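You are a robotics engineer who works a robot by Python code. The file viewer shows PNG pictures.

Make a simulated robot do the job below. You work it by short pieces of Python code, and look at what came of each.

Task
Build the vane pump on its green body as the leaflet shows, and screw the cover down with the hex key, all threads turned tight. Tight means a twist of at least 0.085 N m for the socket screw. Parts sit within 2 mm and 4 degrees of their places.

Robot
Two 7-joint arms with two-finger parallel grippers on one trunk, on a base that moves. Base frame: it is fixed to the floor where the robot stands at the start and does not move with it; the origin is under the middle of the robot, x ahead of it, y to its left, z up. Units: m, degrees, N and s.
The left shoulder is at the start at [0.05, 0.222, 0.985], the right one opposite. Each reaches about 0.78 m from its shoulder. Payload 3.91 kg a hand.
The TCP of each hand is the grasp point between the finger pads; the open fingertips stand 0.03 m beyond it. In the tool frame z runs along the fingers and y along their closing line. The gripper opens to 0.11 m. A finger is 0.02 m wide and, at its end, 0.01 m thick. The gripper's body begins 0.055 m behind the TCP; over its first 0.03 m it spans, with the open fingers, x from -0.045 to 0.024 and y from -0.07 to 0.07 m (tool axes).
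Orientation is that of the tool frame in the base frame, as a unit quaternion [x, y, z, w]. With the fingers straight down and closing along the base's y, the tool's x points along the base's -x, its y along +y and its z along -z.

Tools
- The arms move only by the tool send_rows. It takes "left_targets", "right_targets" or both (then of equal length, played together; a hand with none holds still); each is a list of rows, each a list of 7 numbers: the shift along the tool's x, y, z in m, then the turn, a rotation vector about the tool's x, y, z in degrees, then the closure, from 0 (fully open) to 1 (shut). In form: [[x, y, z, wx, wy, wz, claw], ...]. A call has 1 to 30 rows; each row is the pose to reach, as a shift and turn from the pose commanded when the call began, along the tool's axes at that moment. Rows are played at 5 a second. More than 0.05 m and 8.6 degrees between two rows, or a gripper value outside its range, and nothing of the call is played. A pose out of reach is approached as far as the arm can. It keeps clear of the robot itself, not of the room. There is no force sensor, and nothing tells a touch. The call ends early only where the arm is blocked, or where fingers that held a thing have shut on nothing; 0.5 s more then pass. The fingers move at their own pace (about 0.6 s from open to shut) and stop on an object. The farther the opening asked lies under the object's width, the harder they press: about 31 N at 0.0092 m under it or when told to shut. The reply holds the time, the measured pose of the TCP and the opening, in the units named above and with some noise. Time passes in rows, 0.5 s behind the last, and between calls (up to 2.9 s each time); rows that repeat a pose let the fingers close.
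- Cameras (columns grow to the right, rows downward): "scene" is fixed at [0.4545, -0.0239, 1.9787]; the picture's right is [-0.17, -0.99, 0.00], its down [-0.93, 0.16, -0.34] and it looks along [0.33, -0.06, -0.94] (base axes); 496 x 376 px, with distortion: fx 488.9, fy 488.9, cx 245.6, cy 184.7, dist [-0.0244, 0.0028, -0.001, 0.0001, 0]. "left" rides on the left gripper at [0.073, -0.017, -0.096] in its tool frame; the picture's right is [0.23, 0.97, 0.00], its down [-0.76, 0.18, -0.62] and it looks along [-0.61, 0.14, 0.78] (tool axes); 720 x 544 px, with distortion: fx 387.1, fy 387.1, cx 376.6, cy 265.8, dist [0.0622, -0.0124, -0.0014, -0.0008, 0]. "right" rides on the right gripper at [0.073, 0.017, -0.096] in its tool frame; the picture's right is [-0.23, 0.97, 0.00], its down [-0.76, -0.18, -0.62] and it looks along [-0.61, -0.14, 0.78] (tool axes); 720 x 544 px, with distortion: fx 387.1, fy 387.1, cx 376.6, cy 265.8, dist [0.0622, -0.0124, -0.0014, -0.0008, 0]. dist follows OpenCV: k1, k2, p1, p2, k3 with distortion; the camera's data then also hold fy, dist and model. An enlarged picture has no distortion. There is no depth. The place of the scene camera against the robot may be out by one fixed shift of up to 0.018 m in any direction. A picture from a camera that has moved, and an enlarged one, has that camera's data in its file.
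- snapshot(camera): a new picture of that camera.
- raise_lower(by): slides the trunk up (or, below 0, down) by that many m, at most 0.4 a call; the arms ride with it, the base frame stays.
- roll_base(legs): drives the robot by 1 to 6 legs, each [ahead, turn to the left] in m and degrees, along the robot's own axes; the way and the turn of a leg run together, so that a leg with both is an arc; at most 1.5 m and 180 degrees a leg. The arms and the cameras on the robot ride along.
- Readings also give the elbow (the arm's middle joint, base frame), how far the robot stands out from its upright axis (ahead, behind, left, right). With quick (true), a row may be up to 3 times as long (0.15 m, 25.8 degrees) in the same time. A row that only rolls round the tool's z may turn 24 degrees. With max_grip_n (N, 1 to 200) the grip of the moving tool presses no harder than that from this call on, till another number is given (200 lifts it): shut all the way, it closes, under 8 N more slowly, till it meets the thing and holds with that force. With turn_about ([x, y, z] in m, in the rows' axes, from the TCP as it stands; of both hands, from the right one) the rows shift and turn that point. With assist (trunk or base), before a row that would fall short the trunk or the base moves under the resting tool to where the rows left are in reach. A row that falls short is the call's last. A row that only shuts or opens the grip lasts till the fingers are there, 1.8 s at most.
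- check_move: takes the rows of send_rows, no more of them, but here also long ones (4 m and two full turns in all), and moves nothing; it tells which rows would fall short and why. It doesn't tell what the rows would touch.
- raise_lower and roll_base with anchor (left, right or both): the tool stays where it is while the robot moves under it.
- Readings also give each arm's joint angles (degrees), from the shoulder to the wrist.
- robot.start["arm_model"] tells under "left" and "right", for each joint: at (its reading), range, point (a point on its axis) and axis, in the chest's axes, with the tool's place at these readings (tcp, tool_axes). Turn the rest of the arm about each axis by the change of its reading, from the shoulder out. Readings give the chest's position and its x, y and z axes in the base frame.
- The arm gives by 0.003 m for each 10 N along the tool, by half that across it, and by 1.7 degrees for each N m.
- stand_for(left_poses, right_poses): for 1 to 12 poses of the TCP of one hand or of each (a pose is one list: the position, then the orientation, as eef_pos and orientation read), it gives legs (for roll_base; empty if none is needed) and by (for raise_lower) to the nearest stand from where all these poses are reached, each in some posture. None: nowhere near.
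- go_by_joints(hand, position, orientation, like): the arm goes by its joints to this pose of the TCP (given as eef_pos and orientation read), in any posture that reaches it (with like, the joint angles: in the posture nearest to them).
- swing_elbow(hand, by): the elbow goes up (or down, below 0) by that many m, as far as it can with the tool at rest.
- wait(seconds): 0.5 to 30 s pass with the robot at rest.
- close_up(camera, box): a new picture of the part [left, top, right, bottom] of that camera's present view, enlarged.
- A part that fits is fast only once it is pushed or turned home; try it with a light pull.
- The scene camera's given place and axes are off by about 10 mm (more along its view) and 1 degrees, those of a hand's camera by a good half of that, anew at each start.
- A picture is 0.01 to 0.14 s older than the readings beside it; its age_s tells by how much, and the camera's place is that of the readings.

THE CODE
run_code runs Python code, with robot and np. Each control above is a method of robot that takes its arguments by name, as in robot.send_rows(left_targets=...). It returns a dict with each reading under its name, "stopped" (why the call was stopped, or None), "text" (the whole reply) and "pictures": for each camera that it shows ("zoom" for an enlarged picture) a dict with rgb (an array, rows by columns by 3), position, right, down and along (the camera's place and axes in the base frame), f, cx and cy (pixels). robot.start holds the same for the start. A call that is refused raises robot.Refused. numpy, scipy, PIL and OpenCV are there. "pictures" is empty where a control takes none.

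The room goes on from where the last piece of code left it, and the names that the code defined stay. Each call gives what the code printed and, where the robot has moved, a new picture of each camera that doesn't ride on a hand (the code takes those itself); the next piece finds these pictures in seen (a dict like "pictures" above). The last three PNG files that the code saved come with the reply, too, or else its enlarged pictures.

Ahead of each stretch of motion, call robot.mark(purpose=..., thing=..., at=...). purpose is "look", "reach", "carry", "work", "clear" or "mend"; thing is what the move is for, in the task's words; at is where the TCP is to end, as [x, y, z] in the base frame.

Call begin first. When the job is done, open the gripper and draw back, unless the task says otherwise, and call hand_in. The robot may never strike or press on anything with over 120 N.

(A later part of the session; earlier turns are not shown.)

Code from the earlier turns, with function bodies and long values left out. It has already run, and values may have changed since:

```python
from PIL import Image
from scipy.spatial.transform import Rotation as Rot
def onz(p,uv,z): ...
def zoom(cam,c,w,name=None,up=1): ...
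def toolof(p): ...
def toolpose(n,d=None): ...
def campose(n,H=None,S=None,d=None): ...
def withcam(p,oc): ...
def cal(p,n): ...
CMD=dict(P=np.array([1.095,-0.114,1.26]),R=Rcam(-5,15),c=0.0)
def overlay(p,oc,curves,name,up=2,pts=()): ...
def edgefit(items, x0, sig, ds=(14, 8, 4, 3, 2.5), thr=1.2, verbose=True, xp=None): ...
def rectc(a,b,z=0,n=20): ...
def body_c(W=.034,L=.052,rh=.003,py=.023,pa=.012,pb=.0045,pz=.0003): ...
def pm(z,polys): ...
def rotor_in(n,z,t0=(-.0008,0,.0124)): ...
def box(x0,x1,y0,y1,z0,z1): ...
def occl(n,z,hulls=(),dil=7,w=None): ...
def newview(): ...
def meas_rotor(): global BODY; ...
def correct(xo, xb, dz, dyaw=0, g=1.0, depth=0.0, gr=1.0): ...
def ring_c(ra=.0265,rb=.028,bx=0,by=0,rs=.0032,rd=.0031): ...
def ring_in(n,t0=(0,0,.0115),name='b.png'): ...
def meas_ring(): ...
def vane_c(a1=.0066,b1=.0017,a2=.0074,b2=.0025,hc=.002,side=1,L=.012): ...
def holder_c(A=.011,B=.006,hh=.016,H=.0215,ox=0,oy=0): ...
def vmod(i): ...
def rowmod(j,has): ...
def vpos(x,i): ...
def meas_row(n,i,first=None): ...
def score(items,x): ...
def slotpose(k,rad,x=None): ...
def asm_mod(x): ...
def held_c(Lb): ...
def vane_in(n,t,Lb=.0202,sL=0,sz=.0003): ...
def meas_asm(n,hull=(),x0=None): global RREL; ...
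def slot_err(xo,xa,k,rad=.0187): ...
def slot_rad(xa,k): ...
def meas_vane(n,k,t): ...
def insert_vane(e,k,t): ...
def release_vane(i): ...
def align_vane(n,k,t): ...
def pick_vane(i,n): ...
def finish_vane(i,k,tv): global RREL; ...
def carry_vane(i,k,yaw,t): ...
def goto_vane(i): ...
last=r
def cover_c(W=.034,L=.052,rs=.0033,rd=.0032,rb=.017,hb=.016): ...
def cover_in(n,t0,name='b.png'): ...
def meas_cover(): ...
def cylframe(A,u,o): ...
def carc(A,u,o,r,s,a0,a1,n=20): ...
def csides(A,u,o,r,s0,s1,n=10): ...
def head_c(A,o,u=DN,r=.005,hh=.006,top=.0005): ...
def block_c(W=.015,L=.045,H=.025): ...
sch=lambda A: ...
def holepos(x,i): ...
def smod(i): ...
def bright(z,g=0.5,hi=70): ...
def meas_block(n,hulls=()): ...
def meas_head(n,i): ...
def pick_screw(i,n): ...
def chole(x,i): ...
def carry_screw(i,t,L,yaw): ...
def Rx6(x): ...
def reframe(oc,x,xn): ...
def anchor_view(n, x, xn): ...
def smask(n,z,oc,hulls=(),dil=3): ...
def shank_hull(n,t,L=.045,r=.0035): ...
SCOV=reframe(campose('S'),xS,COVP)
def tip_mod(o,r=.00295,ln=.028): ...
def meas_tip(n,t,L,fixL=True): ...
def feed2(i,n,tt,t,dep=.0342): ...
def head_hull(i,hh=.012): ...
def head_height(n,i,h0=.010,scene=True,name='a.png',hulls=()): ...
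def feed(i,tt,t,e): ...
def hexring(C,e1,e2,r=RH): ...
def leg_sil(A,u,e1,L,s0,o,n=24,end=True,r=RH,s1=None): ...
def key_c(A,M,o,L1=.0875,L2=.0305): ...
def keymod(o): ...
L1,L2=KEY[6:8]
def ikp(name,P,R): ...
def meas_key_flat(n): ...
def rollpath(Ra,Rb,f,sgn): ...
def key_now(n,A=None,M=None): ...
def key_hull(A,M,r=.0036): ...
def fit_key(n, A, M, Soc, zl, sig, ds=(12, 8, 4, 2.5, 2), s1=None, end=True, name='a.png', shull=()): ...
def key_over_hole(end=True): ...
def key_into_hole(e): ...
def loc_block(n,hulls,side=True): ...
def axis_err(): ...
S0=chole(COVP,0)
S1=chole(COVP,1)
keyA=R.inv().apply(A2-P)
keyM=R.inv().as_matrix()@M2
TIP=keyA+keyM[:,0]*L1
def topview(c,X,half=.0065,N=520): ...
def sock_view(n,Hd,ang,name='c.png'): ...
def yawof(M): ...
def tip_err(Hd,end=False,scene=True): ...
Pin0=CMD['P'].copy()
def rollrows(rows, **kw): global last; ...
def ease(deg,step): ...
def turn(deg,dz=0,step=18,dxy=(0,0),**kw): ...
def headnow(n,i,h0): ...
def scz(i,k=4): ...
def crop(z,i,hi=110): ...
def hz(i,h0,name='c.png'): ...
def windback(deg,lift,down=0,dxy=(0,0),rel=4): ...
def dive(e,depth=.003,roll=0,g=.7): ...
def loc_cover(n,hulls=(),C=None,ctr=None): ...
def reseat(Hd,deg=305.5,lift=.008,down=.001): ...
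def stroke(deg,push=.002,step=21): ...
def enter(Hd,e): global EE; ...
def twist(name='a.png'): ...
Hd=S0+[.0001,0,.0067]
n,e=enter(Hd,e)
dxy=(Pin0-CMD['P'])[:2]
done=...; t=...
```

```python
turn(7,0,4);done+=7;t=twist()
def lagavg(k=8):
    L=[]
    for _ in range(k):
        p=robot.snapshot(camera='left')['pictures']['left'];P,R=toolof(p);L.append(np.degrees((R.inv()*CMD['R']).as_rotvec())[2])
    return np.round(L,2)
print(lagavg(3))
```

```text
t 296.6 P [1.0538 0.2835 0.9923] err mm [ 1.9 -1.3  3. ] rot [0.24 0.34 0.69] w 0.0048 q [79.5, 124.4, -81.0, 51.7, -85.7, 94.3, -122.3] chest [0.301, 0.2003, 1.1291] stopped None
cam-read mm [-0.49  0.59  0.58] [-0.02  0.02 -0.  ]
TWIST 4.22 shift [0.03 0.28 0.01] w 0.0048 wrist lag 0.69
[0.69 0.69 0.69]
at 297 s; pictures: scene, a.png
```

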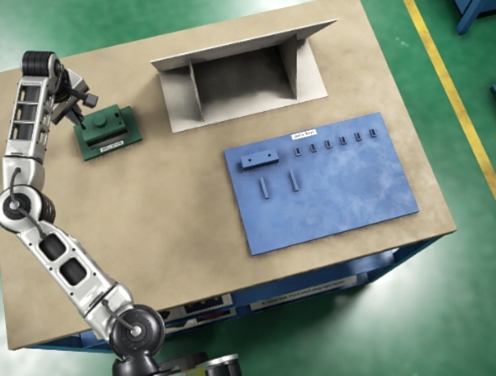

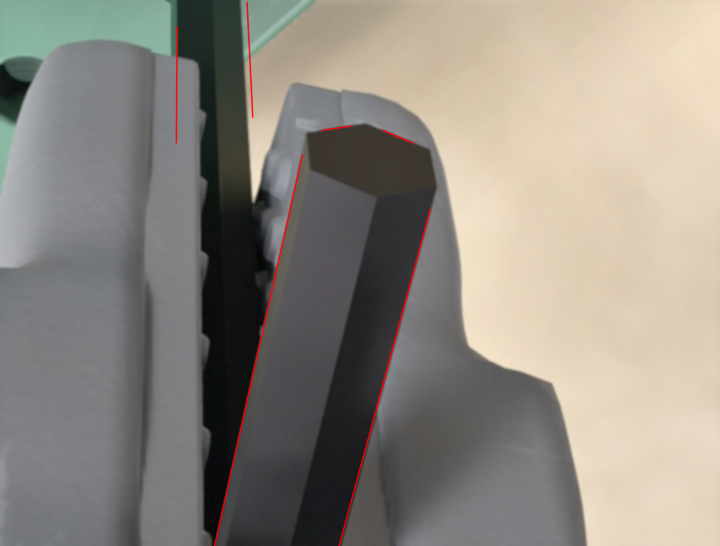

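```python
turn(7,0,4);done+=7;t=twist();h=hz(0,.0063)
z=zoom('left',(400,290),110);Image.fromarray(bright(z,.6,150)['rgb']).save('b.png')
```

```text
t 297.4 P [1.0534 0.2836 0.9923] err mm [ 1.5 -1.2  3. ] rot [0.26 0.32 0.48] w 0.0051 q [79.3, 124.5, -81.0, 52.0, -85.4, 94.3, -129.5] chest [0.3014, 0.2003, 1.1291] stopped None
cam-read mm [-1.49  0.28 -0.71] [-0.14  0.06  0.03]
TWIST 6.06 shift [ 0.05 -0.05  0.09] w 0.0051 wrist lag 0.5
HEAD 0 [ 0.03 -0.07  6.49]
at 297 s; pictures: scene, a.png, c.png, b.png
```

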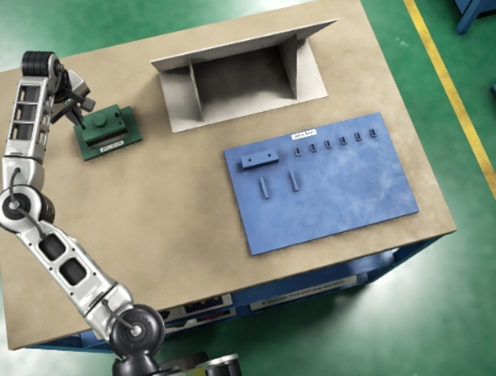

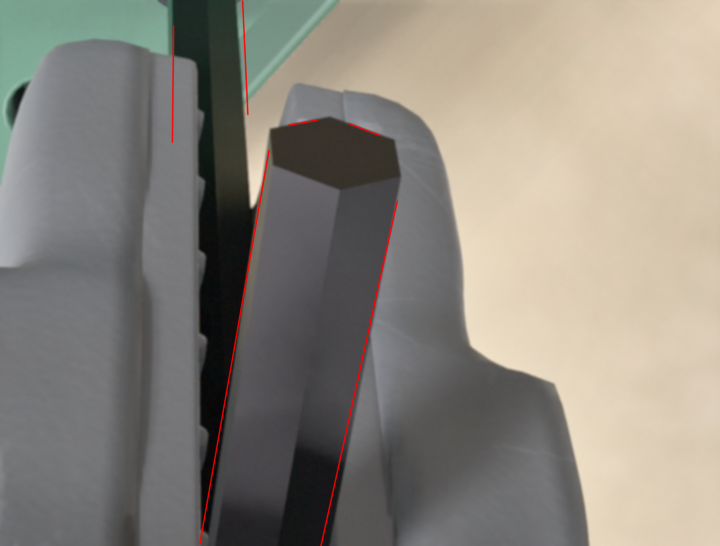

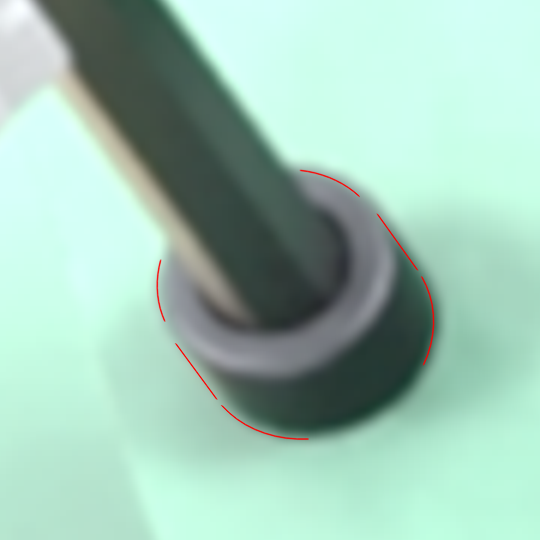

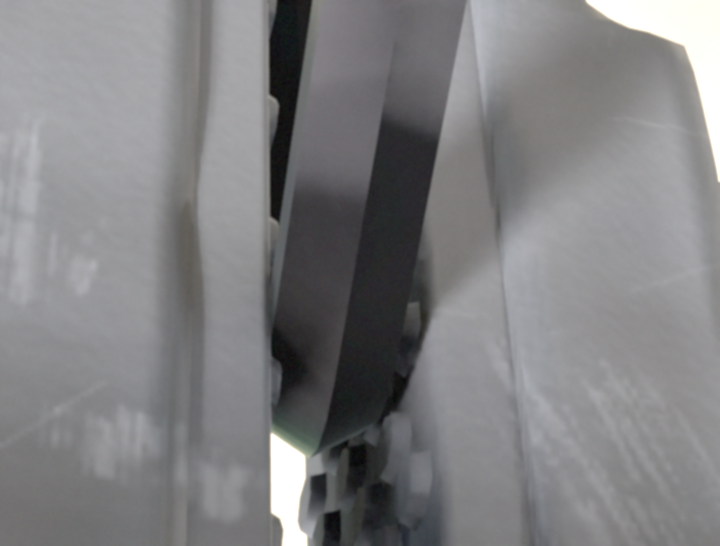

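```python
turn(7,0,4,max_grip_n=200);done+=7;t=twist();h=hz(0,.0063)
z=zoom('left',(388,170),100);Image.fromarray(bright(z,.6,150)['rgb']).save('b.png')
```

```text
t 298.2 P [1.0533 0.2836 0.9923] err mm [ 1.4 -1.2  3. ] rot [0.44 0.59 0.45] w 0.0057 q [81.8, 124.1, -80.5, 51.7, -88.2, 95.6, -136.4] chest [0.3006, 0.1995, 1.1306] stopped None
cam-read mm [-1.2   0.64 -0.64] [-0.23  0.06  0.04]
TWIST 10.58 shift [ 0.    0.26 -0.  ] w 0.0057 wrist lag 0.47
HEAD 0 [ 0.03 -0.07  6.47]
at 298 s; pictures: scene, a.png, c.png, b.png
```

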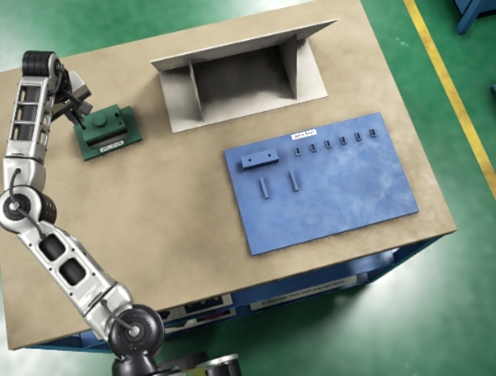

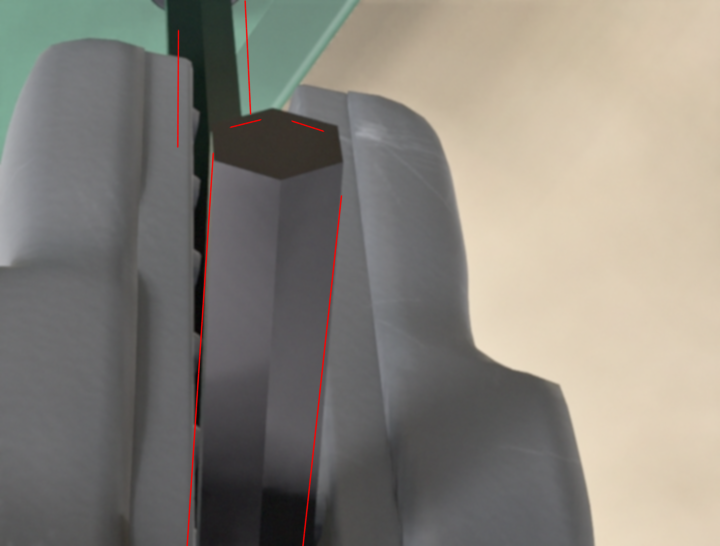

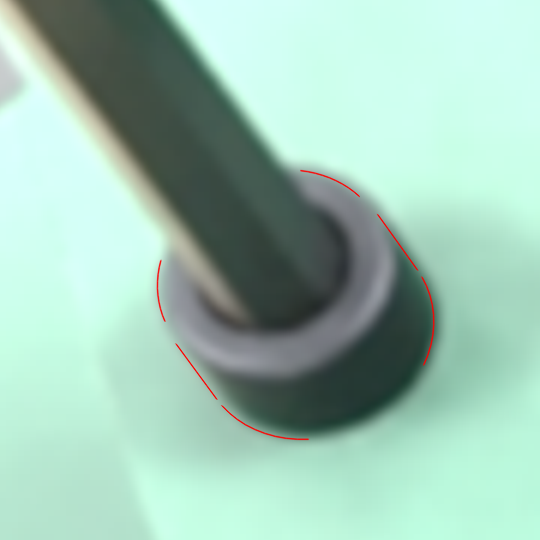

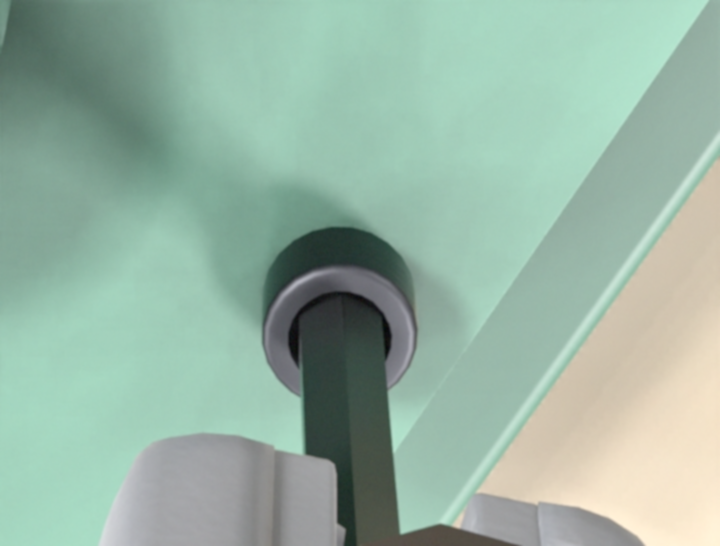

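```python
yaw_now=np.degrees(np.arctan2(*CMD['R'].as_matrix()[1::-1,0]));back=(131.6-yaw_now)%360;print(yaw_now,back)
Pin1=Pin0+(S1-S0)+[-.0003,0,0];tgt=Pin1+[0,0,.006];D=tgt-CMD['P']
robot.mark(purpose='carry',thing='hex key',at=[float(v) for v in tgt])
rows=[(np.zeros(3),-7),(np.array([0,0,.001]),-14),(np.array([0,0,.004]),-14.5),(np.array([0,0,.009]),-14.5),(np.array([0,0,.015]),-15)]
fs=ease(back-15,22);ss=lambda u:(lambda v:v*v*(3-2*v))(np.clip(u,0,1))
for k,f in enumerate(fs):
    u=(k+1)/len(fs);zz=.015+.012*ss(u/.2)+(D[2]-.027)*ss((u-.72)/.28);rows.append((np.r_[D[:2]*ss((u-.08)/.8),zz],-15-(back-15)*f))
for d,a_ in rows: print((CMD['P']+d-[0,0,TIP[2]]).round(4),round(a_,1))
try: rollrows(rows)
except robot.Refused as ex: print('refused',ex)
else:
    twist('c.png');Hd=S1+[0,0,.010];n,e=tip_err(Hd)
```

```text
-150.89999999999995 282.49999999999994
[1.0519 0.2848 0.9183] -7
[1.0519 0.2848 0.9193] -14
[1.0519 0.2848 0.9223] -14.5
[1.0519 0.2848 0.9273] -14.5
[1.0519 0.2848 0.9333] -15
[1.0519 0.2848 0.9368] -25.3
[1.0522 0.2834 0.943 ] -45.9
[1.0532 0.2785 0.9453] -66.4
[1.0547 0.271  0.9453] -87.0
[1.0566 0.2615 0.9453] -107.6
[1.0588 0.2508 0.9453] -128.2
[1.061  0.2396 0.9453] -148.7
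[1.0632 0.2285 0.9453] -169.3
[1.0653 0.2184 0.9453] -189.9
[1.067  0.2099 0.9453] -210.5
[1.0682 0.2038 0.9437] -231.1
[1.0688 0.2008 0.9398] -251.6
[1.0689 0.2006 0.9358] -272.2
[1.0689 0.2006 0.934 ] -282.5
refused row 6 steps farther than a row can; nothing moved
at 298 s; pictures: scene
```

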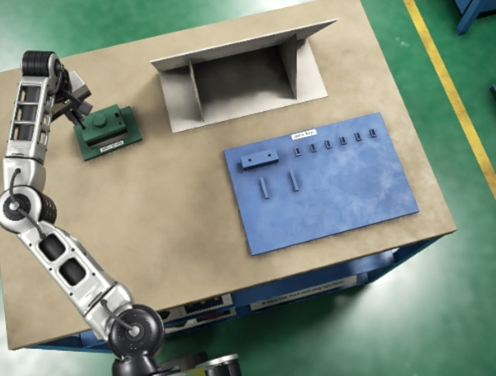

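```python
rows=[(np.zeros(3),-7),(np.array([0,0,.001]),-14),(np.array([0,0,.004]),-14.5),(np.array([0,0,.009]),-14.5),(np.array([0,0,.015]),-15)]
N=12
for k in range(N):
    u=(k+1)/N;zz=.015+.012*ss(u/.22)+(D[2]+.006-.027)*ss((u-.72)/.28);rows.append((np.r_[D[:2]*ss((u-.08)/.92),zz],-15-8.3*(k+1)))
a0=15+8.3*N
for f in ease(back-a0,23): rows.append((D+[0,0,.006*(1-f)],-a0-(back-a0)*f))
try: rollrows(rows)
except robot.Refused as ex: print('refused',ex)
else:
    twist('c.png');Hd=S1+[0,0,.010];n,e=tip_err(Hd)
```

```text
t 303.8 P [1.0702 0.1997 1.0041] err mm [ 1.3 -0.9 -0.9] rot [-0.15 -0.06  0.24] w 0.0048 q [70.9, 115.2, -74.0, 49.6, -82.9, 93.9, 153.4] chest [0.3009, 0.1994, 1.1301] stopped None
cam-read mm [-0.76 -1.57 -0.23] [-0.06  0.05 -0.09]
TWIST 0.77 shift [-0.   -0.09 -0.03] w 0.0048 wrist lag 0.19
cam-read mm [-0.76 -1.57 -0.23] [-0.06  0.05 -0.09]
fit n 144 / 226 med px 0.5 | 1061.28 240.97 917.63 11.62 -0.01 0.04 | sd 0.07 0.04 0.17 0.08 0.08 0.08
fit n 72 / 316 med px 0.35 | 0.25 -0.34 -0.41 -0.06 -0.00 1.14 | sd 0.16 0.11 0.41 0.09 0.10 0.58
TIP-HEAD [ 0.3  -0.46  4.94] hand-only [ 0.05 -0.13  5.35] axis [ 0.0069 -0.0075 -0.9999] yaw 132.84
at 304 s; pictures: scene, c.png, b.png, a.png
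```

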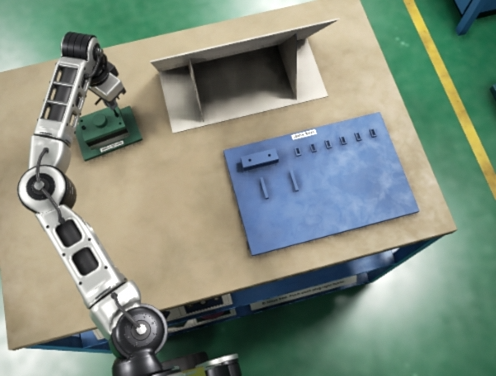

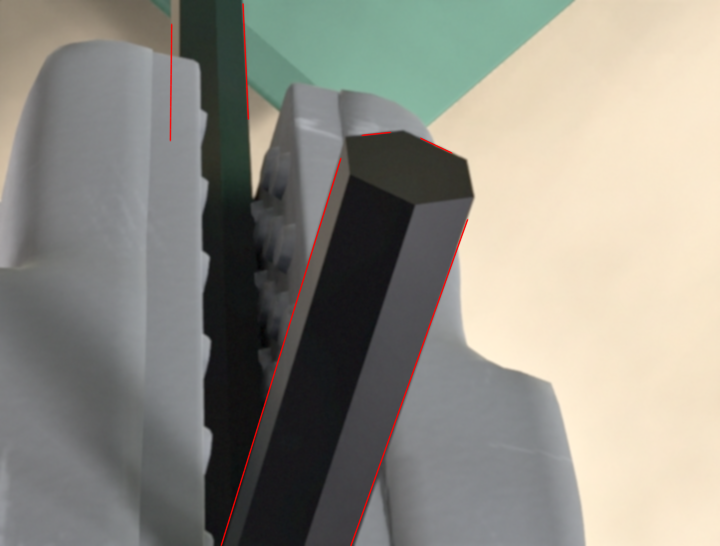

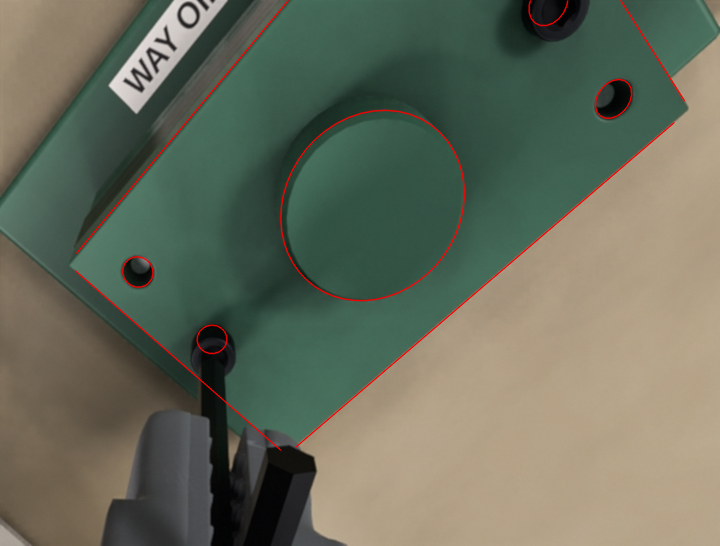

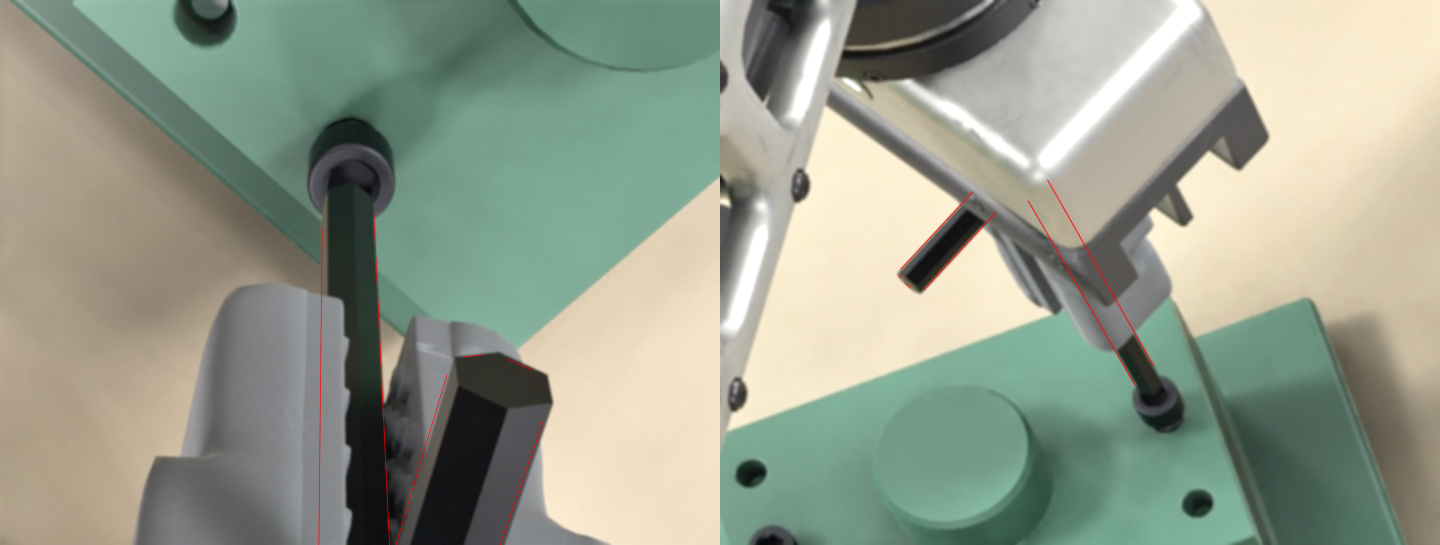

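```python
A,M=key_now(n);M=Rot.from_rotvec(M[:,0]*np.radians(-.8)).as_matrix()@M
A2,M2=fit_key(n,A,M,SCOV,[bright(zoom('left',(400,205),130),.7,150)],[.0005,.0002,.0003,.006,.002,.01],ds=(6,4,2.5,2),name='b.png')
P,R=toolpose(n);print('corner',R.inv().apply(A2-P)*1000,'tip',R.inv().apply(A2+M2[:,0]*L1-P)*1000,'old',keyA*1000,TIP*1000)
Hd=head_height(n,1,hulls=key_hull(A2,M2,.0031));sock_view(n,Hd,11.6);print((A2+M2[:,0]*L1-Hd)*1000,yawof(M2));hz(0,.0063,None)
```

```text
fit n 100 / 336 med px 0.32 | 0.16 -0.27 -0.25 -0.08 0.02 0.55 | sd 0.09 0.06 0.21 0.09 0.08 0.36
corner [  0.2802   0.002  -20.8752] tip [-0.3719  0.0744 71.2556] old [  0.5258  -0.0356 -21.1309] [-0.0591  0.1348 71.0002]
fit n 63 / 100 med px 0.4 | 1069.84 199.60 928.64 0.00 0.00 0.00 | sd 0.08 0.05 0.23 0.00 0.00 0.00
head over hole mm [ 0.51 -0.07 10.14]
[-0.3016 -0.3313  4.9599] 133.05266342711872
HEAD 0 [ 0.03 -0.07  6.5 ]
at 304 s; pictures: b.png, a.png, c.png
```

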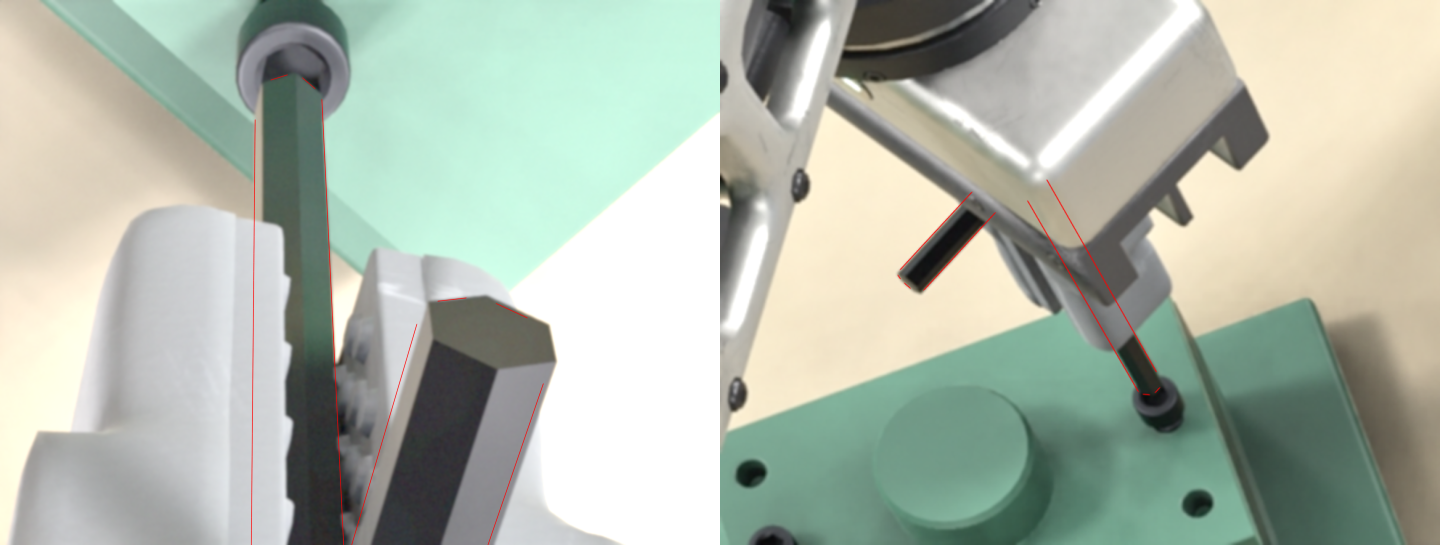

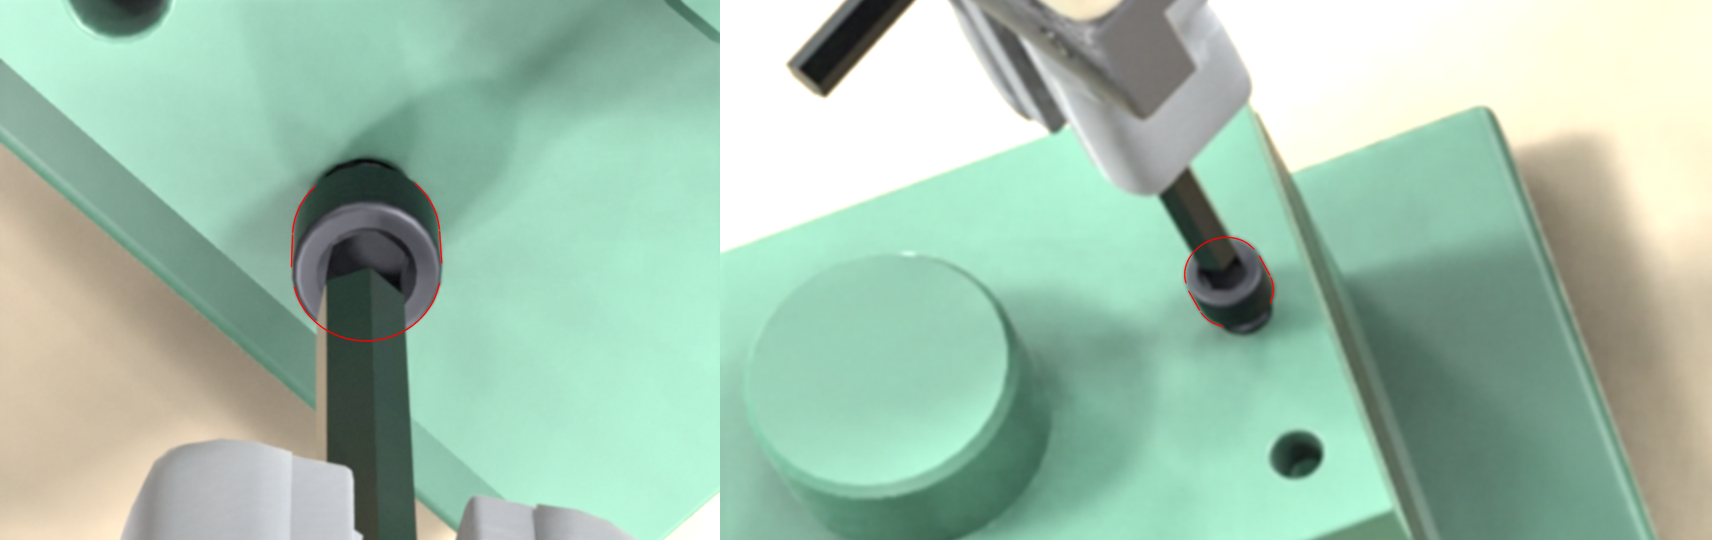

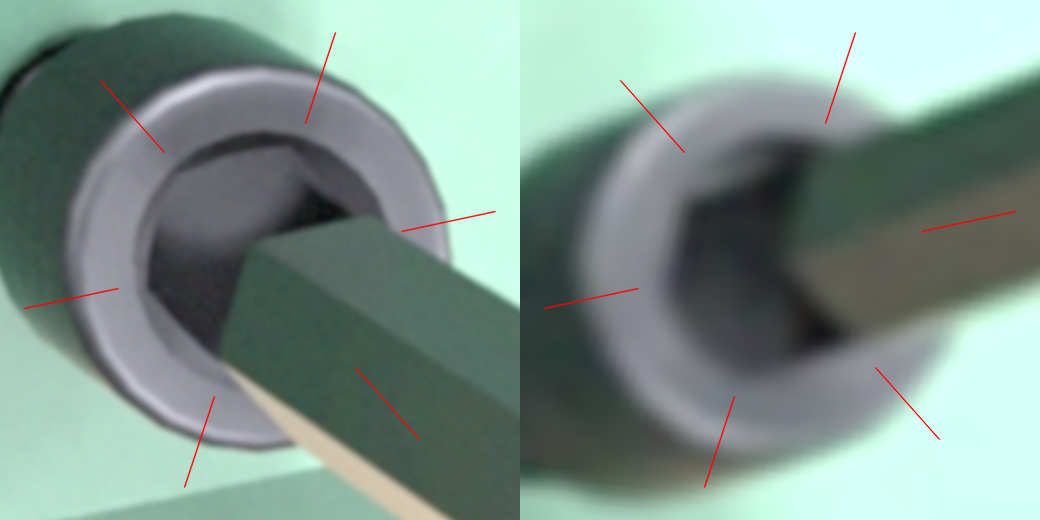

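```python
keyA=keyA+[-.00025,0,.0001];keyM=Rot.from_rotvec(keyM[:,0]*np.radians(-.7)).as_matrix()@keyM;TIP=keyA+keyM[:,0]*L1
def enter(Hd,e):
    global EE,RELAX
    assert np.linalg.norm(e[:2])<.0025 and -.001<e[2]<.007
    dive(e,.0026,g=.45);n,e=tip_err(Hd);EE=e;RELAX=np.zeros(3)
    for _ in range(2):
        if e[2]<-.0009: break
        assert .0003<np.linalg.norm(e[:2])<.003,'blocked though centred'
        d=np.r_[-e[:2]*1.8,0];rollrows([(d*.5,0),(d,0)]);n,e=tip_err(Hd);EE=e;RELAX-=d*.75
    assert -.0042<e[2]<-.0009 and np.linalg.norm(e[:2])<.0009,'not in'
    return n,e
def stroke(deg,push=.002,step=21):
    global RELAX
    rl=RELAX;RELAX=np.zeros(3);rollrows([((rl-[0,0,push])*min(1,f*deg/(35 if not rl.any() else 70))-np.array([0,0,.001*deg/360*f]),deg*f) for f in ease(deg,step)])
e=A2+M2[:,0]*L1-Hd
robot.mark(purpose='work',thing='second socket screw, with the hex key',at=[float(v) for v in CMD['P']-[0,0,.010]])
n,e=enter(Hd,e);stroke(195,.0024);done=195
twist();h=hz(1,.0098);print('cmd',(CMD['P']-Pin1)*1000)
zoom('scene',(135,70),90,'b.png',2)
```

```text
t 304.7 P [1.0699 0.199  0.9988] err mm [ 0.9 -1.7  1.4] rot [-0.2  -0.16 -0.01] w 0.0048 q [71.6, 115.3, -75.7, 49.9, -82.5, 92.9, 153.3] chest [0.3009, 0.1994, 1.1301] stopped None
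cam-read mm [-0.22  0.22  0.96] [0.08 0.1  0.11]
fit n 145 / 226 med px 0.52 | 1061.18 240.90 919.27 11.67 -0.02 0.03 | sd 0.07 0.04 0.17 0.08 0.08 0.08
fit n 62 / 316 med px 0.25 | 0.14 -0.15 -0.24 -0.04 0.01 0.56 | sd 0.17 0.12 0.42 0.10 0.10 0.58
TIP-HEAD [-0.04 -0.09 -1.47] hand-only [-0.18  0.06 -1.23] axis [ 0.0079 -0.0065 -0.9999] yaw 132.77
t 307.2 P [1.0697 0.1996 0.9967] err mm [ 0.7 -1.1  2.2] rot [-0.16 -0.04 -0.1 ] w 0.0048 q [76.2, 115.0, -76.3, 50.3, -86.2, 94.4, -41.4] chest [0.2998, 0.1997, 1.13] stopped None
cam-read mm [-0.94  0.88 -1.03] [-0.07 -0.08  0.  ]
TWIST -0.31 shift [ 0.06 -0.1   0.11] w 0.0048 wrist lag -0.1
HEAD 1 [ 0.02 -0.06  9.81]
cmd [ 0.1357  0.1491 -4.5016]
at 307 s; pictures: scene, a.png, c.png, b.png
```

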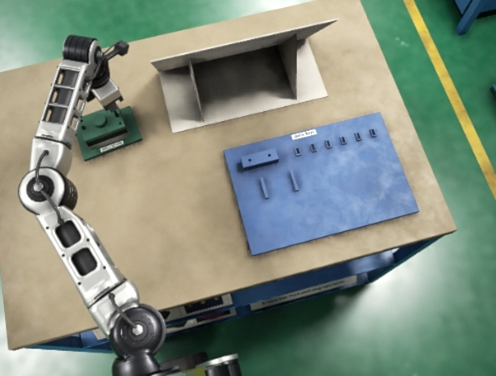

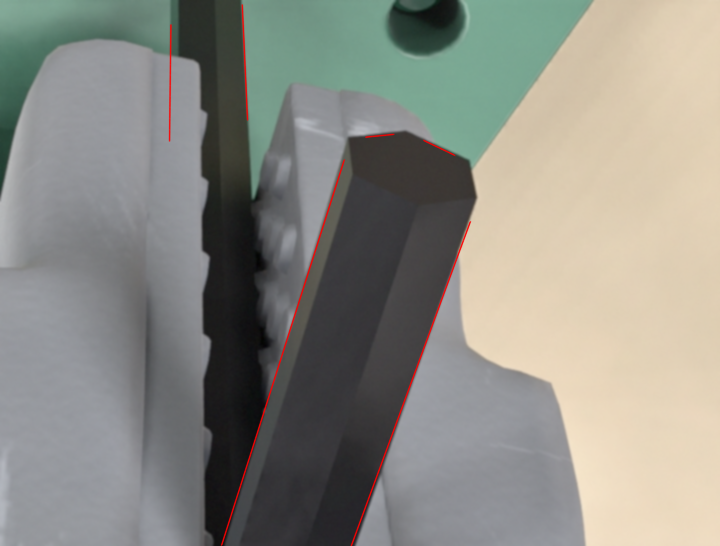

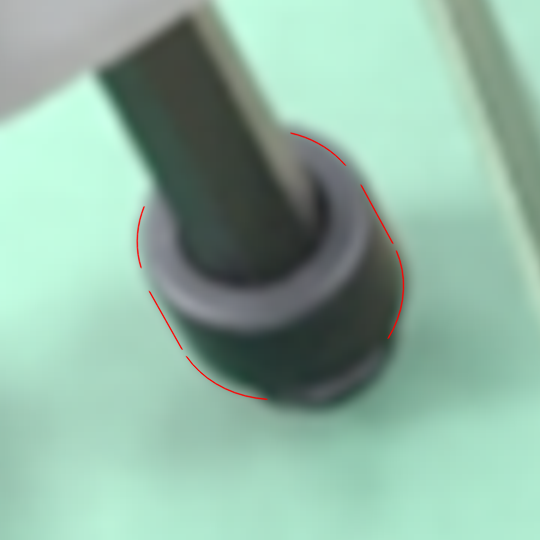

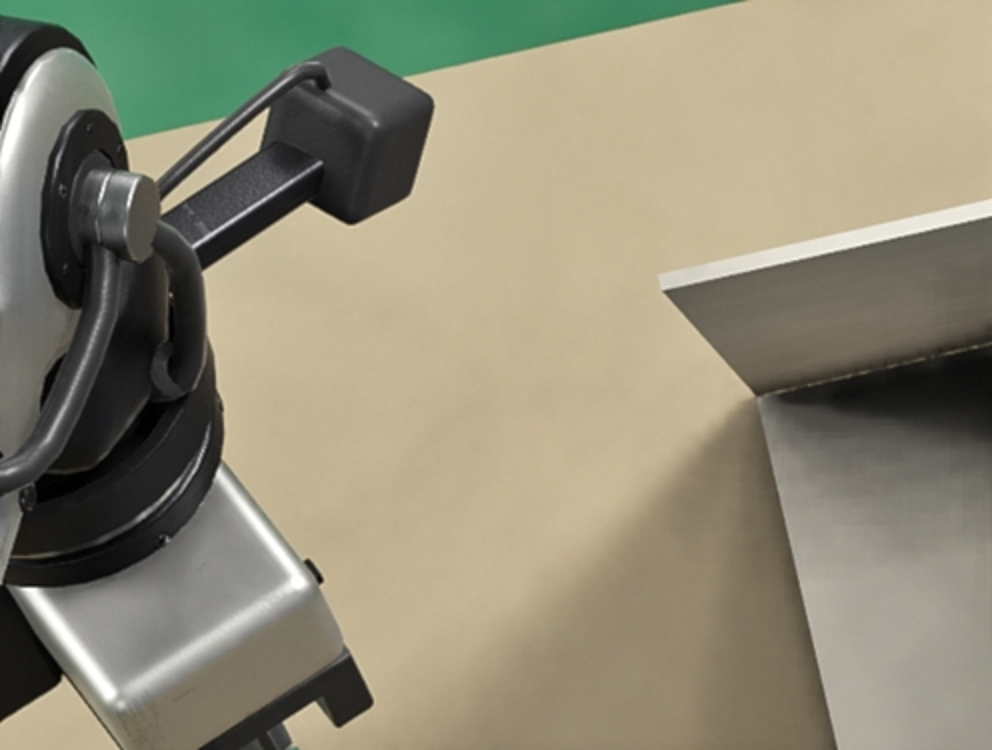

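```python
zz_=withcam(zoom('scene',(135,70),90),SCOV)
for nm,uv in (('top outer',(216.5,50)),('low outer',(207,97)),('top back',(175,23)),('board',(330,140))):
    print(nm,[(z_,onz(zz_,uv,z_).round(4).tolist(),np.linalg.norm((onz(zz_,uv,z_)-S1)[:2]).round(4)) for z_ in (1.08,1.10,1.112,1.125)])
```

```text
top outer [(1.08, [1.1478, 0.1227, 1.08], np.float64(0.11)), (1.1, [1.1324, 0.1195, 1.1], np.float64(0.102)), (1.112, [1.1231, 0.1176, 1.112], np.float64(0.0981)), (1.125, [1.1131, 0.1156, 1.125], np.float64(0.0948))]
low outer [(1.08, [1.1261, 0.1289, 1.08], np.float64(0.0908)), (1.1, [1.1112, 0.1256, 1.1], np.float64(0.0851)), (1.112, [1.1022, 0.1236, 1.112], np.float64(0.0828)), (1.125, [1.0924, 0.1215, 1.125], np.float64(0.0815))]
top back [(1.08, [1.1643, 0.1379, 1.08], np.float64(0.1133)), (1.1, [1.1485, 0.1344, 1.1], np.float64(0.1026)), (1.112, [1.139, 0.1324, 1.112], np.float64(0.0969)), (1.125, [1.1287, 0.1301, 1.125], np.float64(0.0915))]
board [(1.08, [1.096, 0.0826, 1.08], np.float64(0.1201)), (1.1, [1.0817, 0.0803, 1.1], np.float64(0.12)), (1.112, [1.0731, 0.0789, 1.112], np.float64(0.1208)), (1.125, [1.0638, 0.0775, 1.125], np.float64(0.1223))]
at 307 s; pictures: 1000_zoom.png
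```

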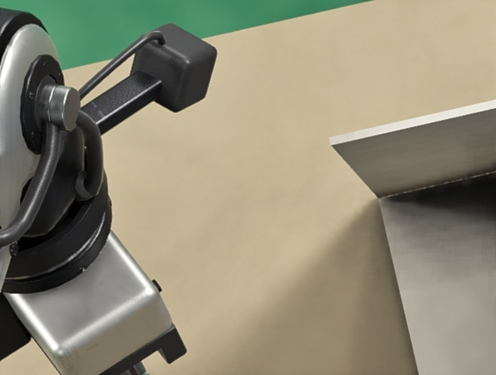

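```python
turn(105,.0003,21);h=hz(1,.0095,None)
Hd=S1+[.0003,0,.0093]
robot.mark(purpose='work',thing='second socket screw, with the hex key',at=[float(v) for v in CMD['P']-[0,0,.00085]])
windback(305,.008,.001);n,e=tip_err(Hd)
n,e=enter(Hd,e);stroke(305,.0024)
n,e=tip_err(Hd,scene=False);h=hz(1,.0087);print('cmd',(CMD['P']-Pin1)*1000)
```

```text
t 308.9 P [1.0706 0.1993 0.9937] err mm [ 1.6 -1.4 -0.5] rot [ 0.01 -0.11 -0.24] w 0.0048 q [76.9, 114.7, -76.1, 49.9, -87.2, 94.9, -146.7] chest [0.2997, 0.1997, 1.1295] stopped None
HEAD 1 [ 0.02 -0.07  9.49]
t 313.0 P [1.0702 0.1996 1.0013] err mm [ 1.2 -1.1  0.1] rot [ 0.    0.   -0.29] w 0.0048 q [71.6, 115.1, -74.6, 49.5, -83.2, 94.0, 157.9] chest [0.3005, 0.1996, 1.13] stopped None
cam-read mm [-0.52 -2.23  0.85] [-0.06  0.08 -0.11]
fit n 143 / 226 med px 0.49 | 1061.77 240.54 918.44 11.62 -0.01 0.03 | sd 0.07 0.04 0.17 0.08 0.08 0.08
fit n 76 / 316 med px 0.16 | 0.16 -0.15 -0.31 -0.05 0.01 0.05 | sd 0.13 0.08 0.36 0.09 0.10 0.42
TIP-HEAD [-0.37 -0.25  2.57] hand-only [-0.53 -0.1   2.88] axis [ 0.0054 -0.0043 -1.    ] yaw 136.91
t 313.9 P [1.0703 0.1992 0.9971] err mm [ 1.1 -1.7  1.1] rot [ 0.    0.   -0.29] w 0.0048 q [71.9, 114.9, -75.5, 49.5, -83.1, 93.4, 158.0] chest [0.3004, 0.1998, 1.1301] stopped None
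cam-read mm [-0.76 -0.99  0.65] [0.17 0.03 0.03]
fit n 142 / 226 med px 0.48 | 1061.11 241.23 918.13 11.60 -0.00 0.03 | sd 0.07 0.04 0.16 0.08 0.08 0.08
fit n 67 / 316 med px 0.21 | 0.05 -0.07 -0.43 -0.04 0.01 -0.20 | sd 0.15 0.09 0.27 0.09 0.10 0.30
TIP-HEAD [ 0.21 -0.47 -1.54] hand-only [ 0.15 -0.39 -1.1 ] axis [ 0.0059 -0.002  -1.    ] yaw 136.76
t 317.6 P [1.0701 0.2003 0.9964] err mm [ 0.9 -0.6  3.7] rot [-0.06 -0.58 -0.35] w 0.0048 q [78.0, 115.0, -76.0, 50.7, -88.2, 95.0, -146.3] chest [0.2991, 0.2003, 1.1308] stopped None
cam-read mm [-1.22 -0.52 -0.23] [-0.09  0.04  0.04]
fit n 154 / 226 med px 0.31 | 1061.72 242.29 917.84 11.50 0.00 0.02 | sd 0.06 0.07 0.16 0.06 0.08 0.08
fit n 32 / 158 med px 0.09 | -0.11 -0.11 -0.09 -0.02 -0.03 -0.31 | sd 0.26 0.13 0.44 0.10 0.10 0.28
TIP-HEAD [-0.25 -0.16 -2.03] hand-only [-0.14 -0.06 -1.94] axis [ 0.0164  0.0007 -0.9999] yaw -168.31
HEAD 1 [ 0.03 -0.07  8.93]
cmd [ 0.3015  0.2603 -6.2168]
at 318 s; pictures: scene, b.png, a.png, c.png
```

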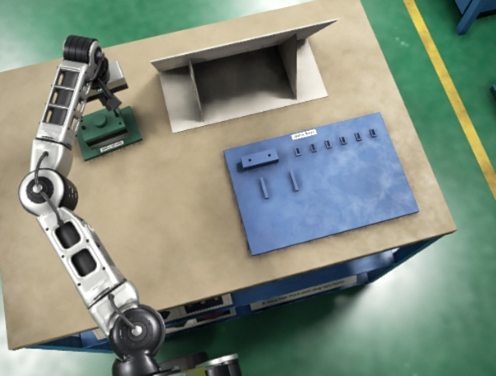

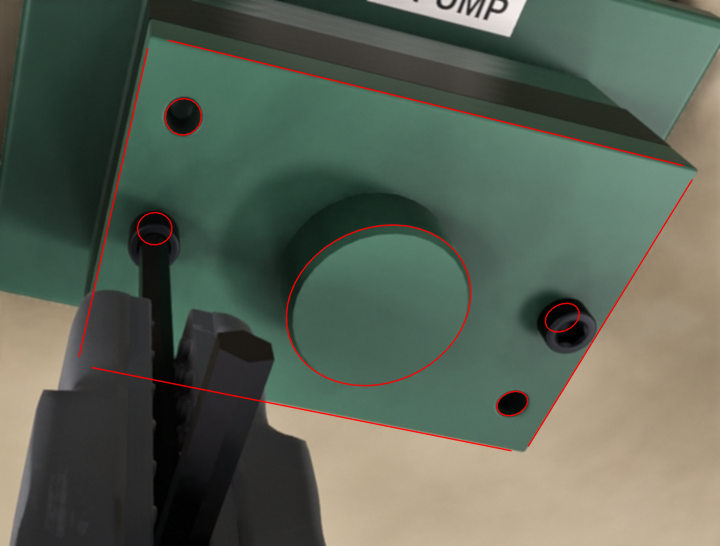

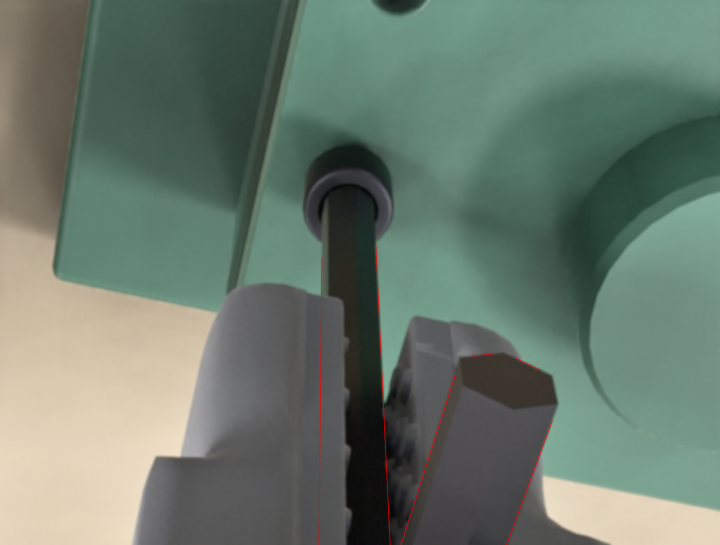

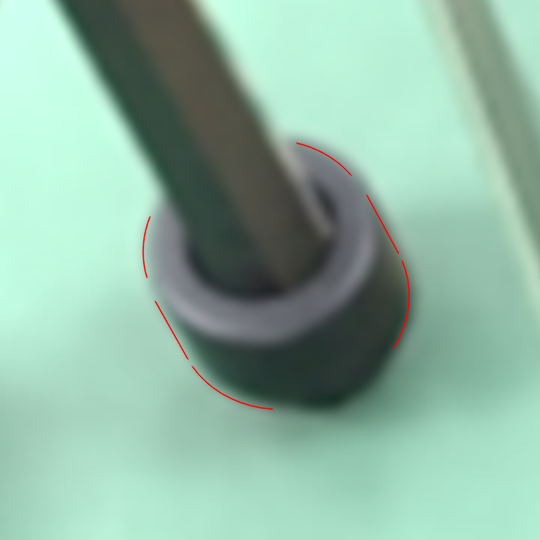

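```python
Hd=S1+[.0003,0,.0085]
robot.mark(purpose='work',thing='second socket screw, with the hex key',at=[float(v) for v in CMD['P']-[0,0,.00085]])
windback(305,.0085,0);n,e=tip_err(Hd);A,M=key_now(n);Hm=head_height(n,1,.0085,hulls=key_hull(A,M,.0031),name='b.png');sock_view(n,Hd,17)
```

```text
t 321.5 P [1.0694 0.1997 1.0027] err mm [ 0.2 -1.2  1.5] rot [-0.15 -0.06 -0.03] w 0.0048 q [72.9, 114.9, -74.3, 49.4, -84.7, 94.6, 158.1] chest [0.3015, 0.1983, 1.1297] stopped None
cam-read mm [0.51 0.06 0.88] [ 0.17  0.07 -0.05]
fit n 144 / 226 med px 0.51 | 1060.97 241.26 919.07 11.67 -0.02 0.03 | sd 0.07 0.04 0.17 0.08 0.08 0.08
fit n 81 / 316 med px 0.18 | 0.17 -0.15 -0.50 -0.07 -0.00 -0.08 | sd 0.13 0.07 0.32 0.09 0.10 0.42
TIP-HEAD [0.2  0.25 3.97] hand-only [0.03 0.4  4.47] axis [ 0.0068 -0.0048 -1.    ] yaw 137.03
fit n 61 / 100 med px 0.3 | 1069.78 199.60 926.99 0.00 0.00 0.00 | sd 0.09 0.05 0.24 0.00 0.00 0.00
head over hole mm [ 0.45 -0.07  8.49]
at 321 s; pictures: scene, a.png, b.png, c.png
```

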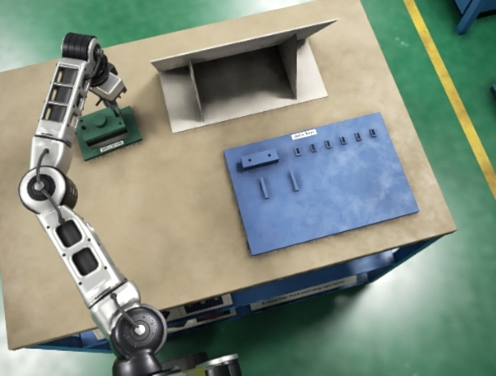

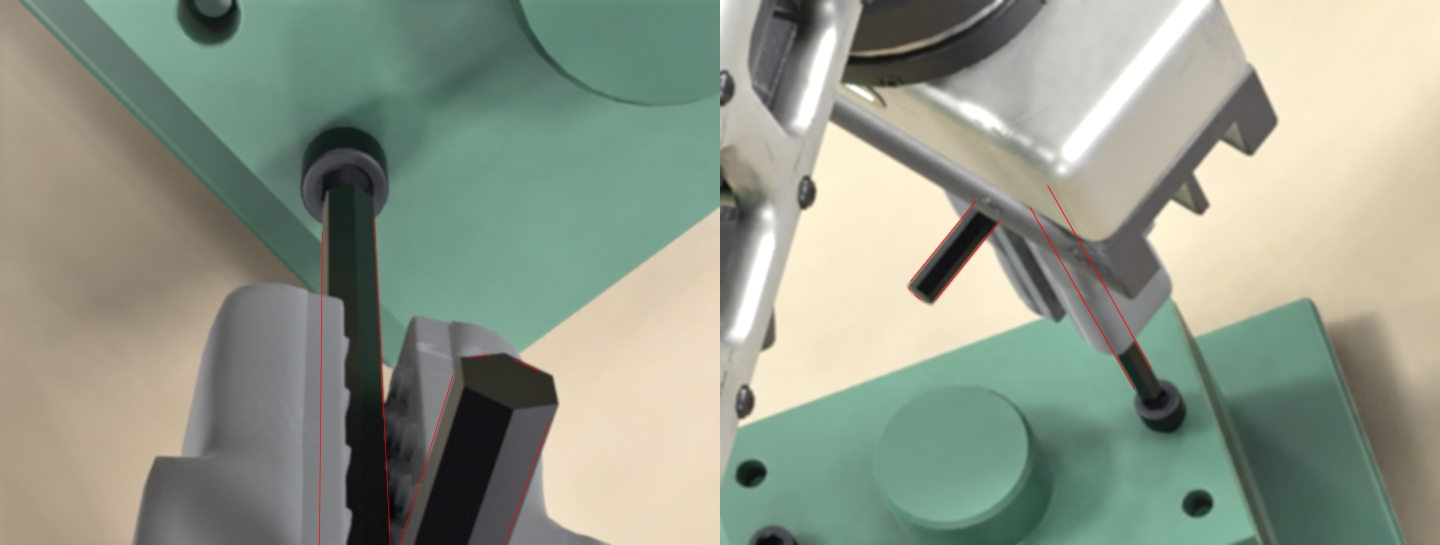

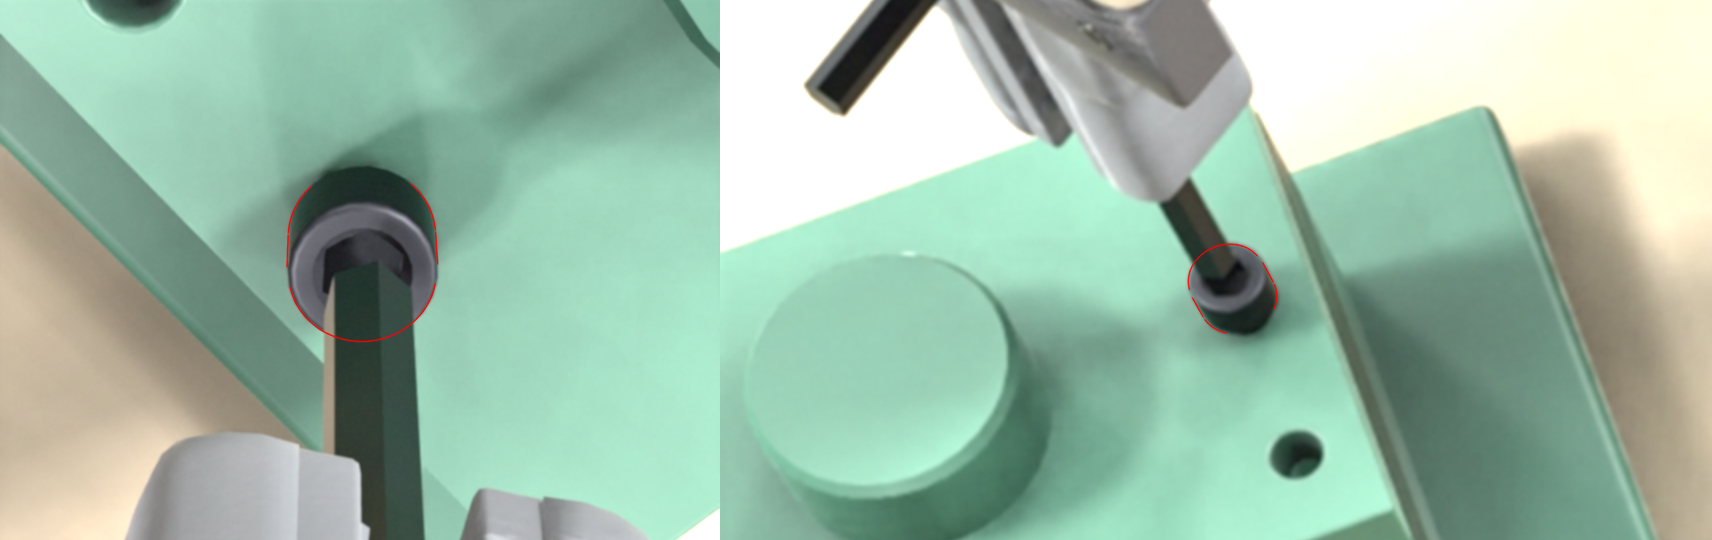

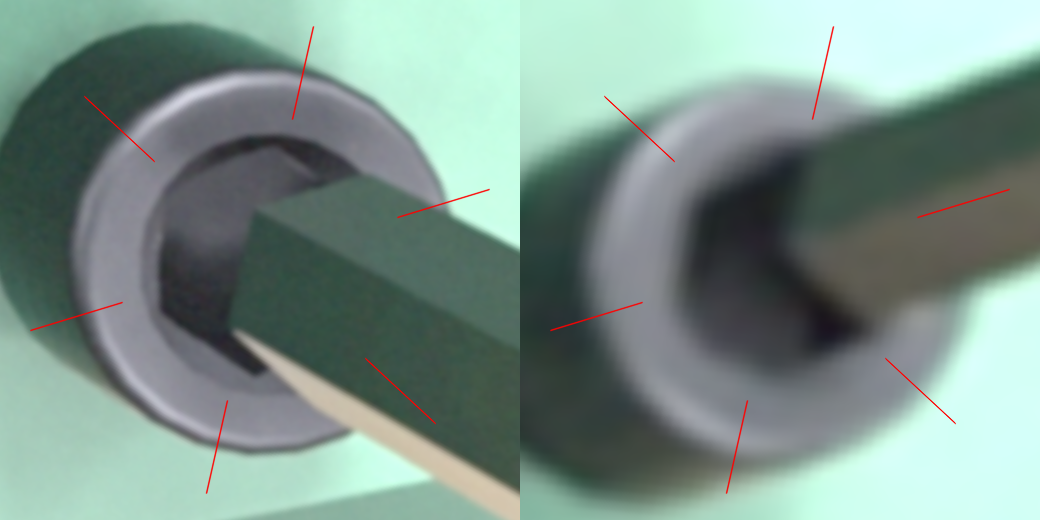

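```python
dive(e,.0036,roll=-7.5,g=.3);n,e=tip_err(Hd);RELAX=np.zeros(3)
if e[2]<-.0018:
    stroke(312.5,.0015)
    n,e=tip_err(Hd,scene=False);h=hz(1,.008);print('cmd',(CMD['P']-Pin1)*1000)
```

```text
t 322.7 P [1.0704 0.1983 0.9933] err mm [ 1.3 -2.5 -0.4] rot [-0.07  0.14 -0.32] w 0.0048 q [73.3, 114.9, -76.3, 49.6, -83.6, 93.4, 165.4] chest [0.3017, 0.1983, 1.1297] stopped None
cam-read mm [-0.63 -0.07  1.09] [-0.01 -0.02  0.12]
fit n 147 / 226 med px 0.38 | 1061.40 240.22 917.93 11.64 -0.01 0.02 | sd 0.07 0.04 0.16 0.08 0.07 0.08
fit n 55 / 316 med px 0.12 | 0.12 -0.07 -0.35 -0.03 -0.01 -0.22 | sd 0.20 0.09 0.37 0.10 0.10 0.38
TIP-HEAD [-0.   -0.08 -4.05] hand-only [-0.13 -0.01 -3.69] axis [ 0.0044 -0.004  -1.    ] yaw 144.23
t 326.4 P [1.0711 0.1996 0.9934] err mm [ 2.  -1.2  2.1] rot [ 0.13 -0.1  -0.46] w 0.0048 q [77.8, 114.5, -76.7, 49.8, -87.6, 94.8, -146.9] chest [0.3002, 0.1996, 1.131] stopped None
cam-read mm [-1.62  1.49  0.06] [0.   0.11 0.11]
fit n 152 / 226 med px 0.31 | 1061.72 242.76 918.65 11.58 0.03 0.02 | sd 0.06 0.07 0.16 0.07 0.07 0.08
fit n 27 / 158 med px 0.07 | 0.04 -0.03 0.03 -0.02 -0.01 -0.31 | sd 0.39 0.21 0.49 0.10 0.11 0.41
TIP-HEAD [ 0.    0.03 -4.76] hand-only [-0.04  0.06 -4.79] axis [ 0.0071  0.0044 -1.    ] yaw -168.45
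HEAD 1 [ 0.03 -0.07  8.1 ]
cmd [ 0.2418  0.184  -7.6515]
at 326 s; pictures: scene, b.png, a.png, c.png
```

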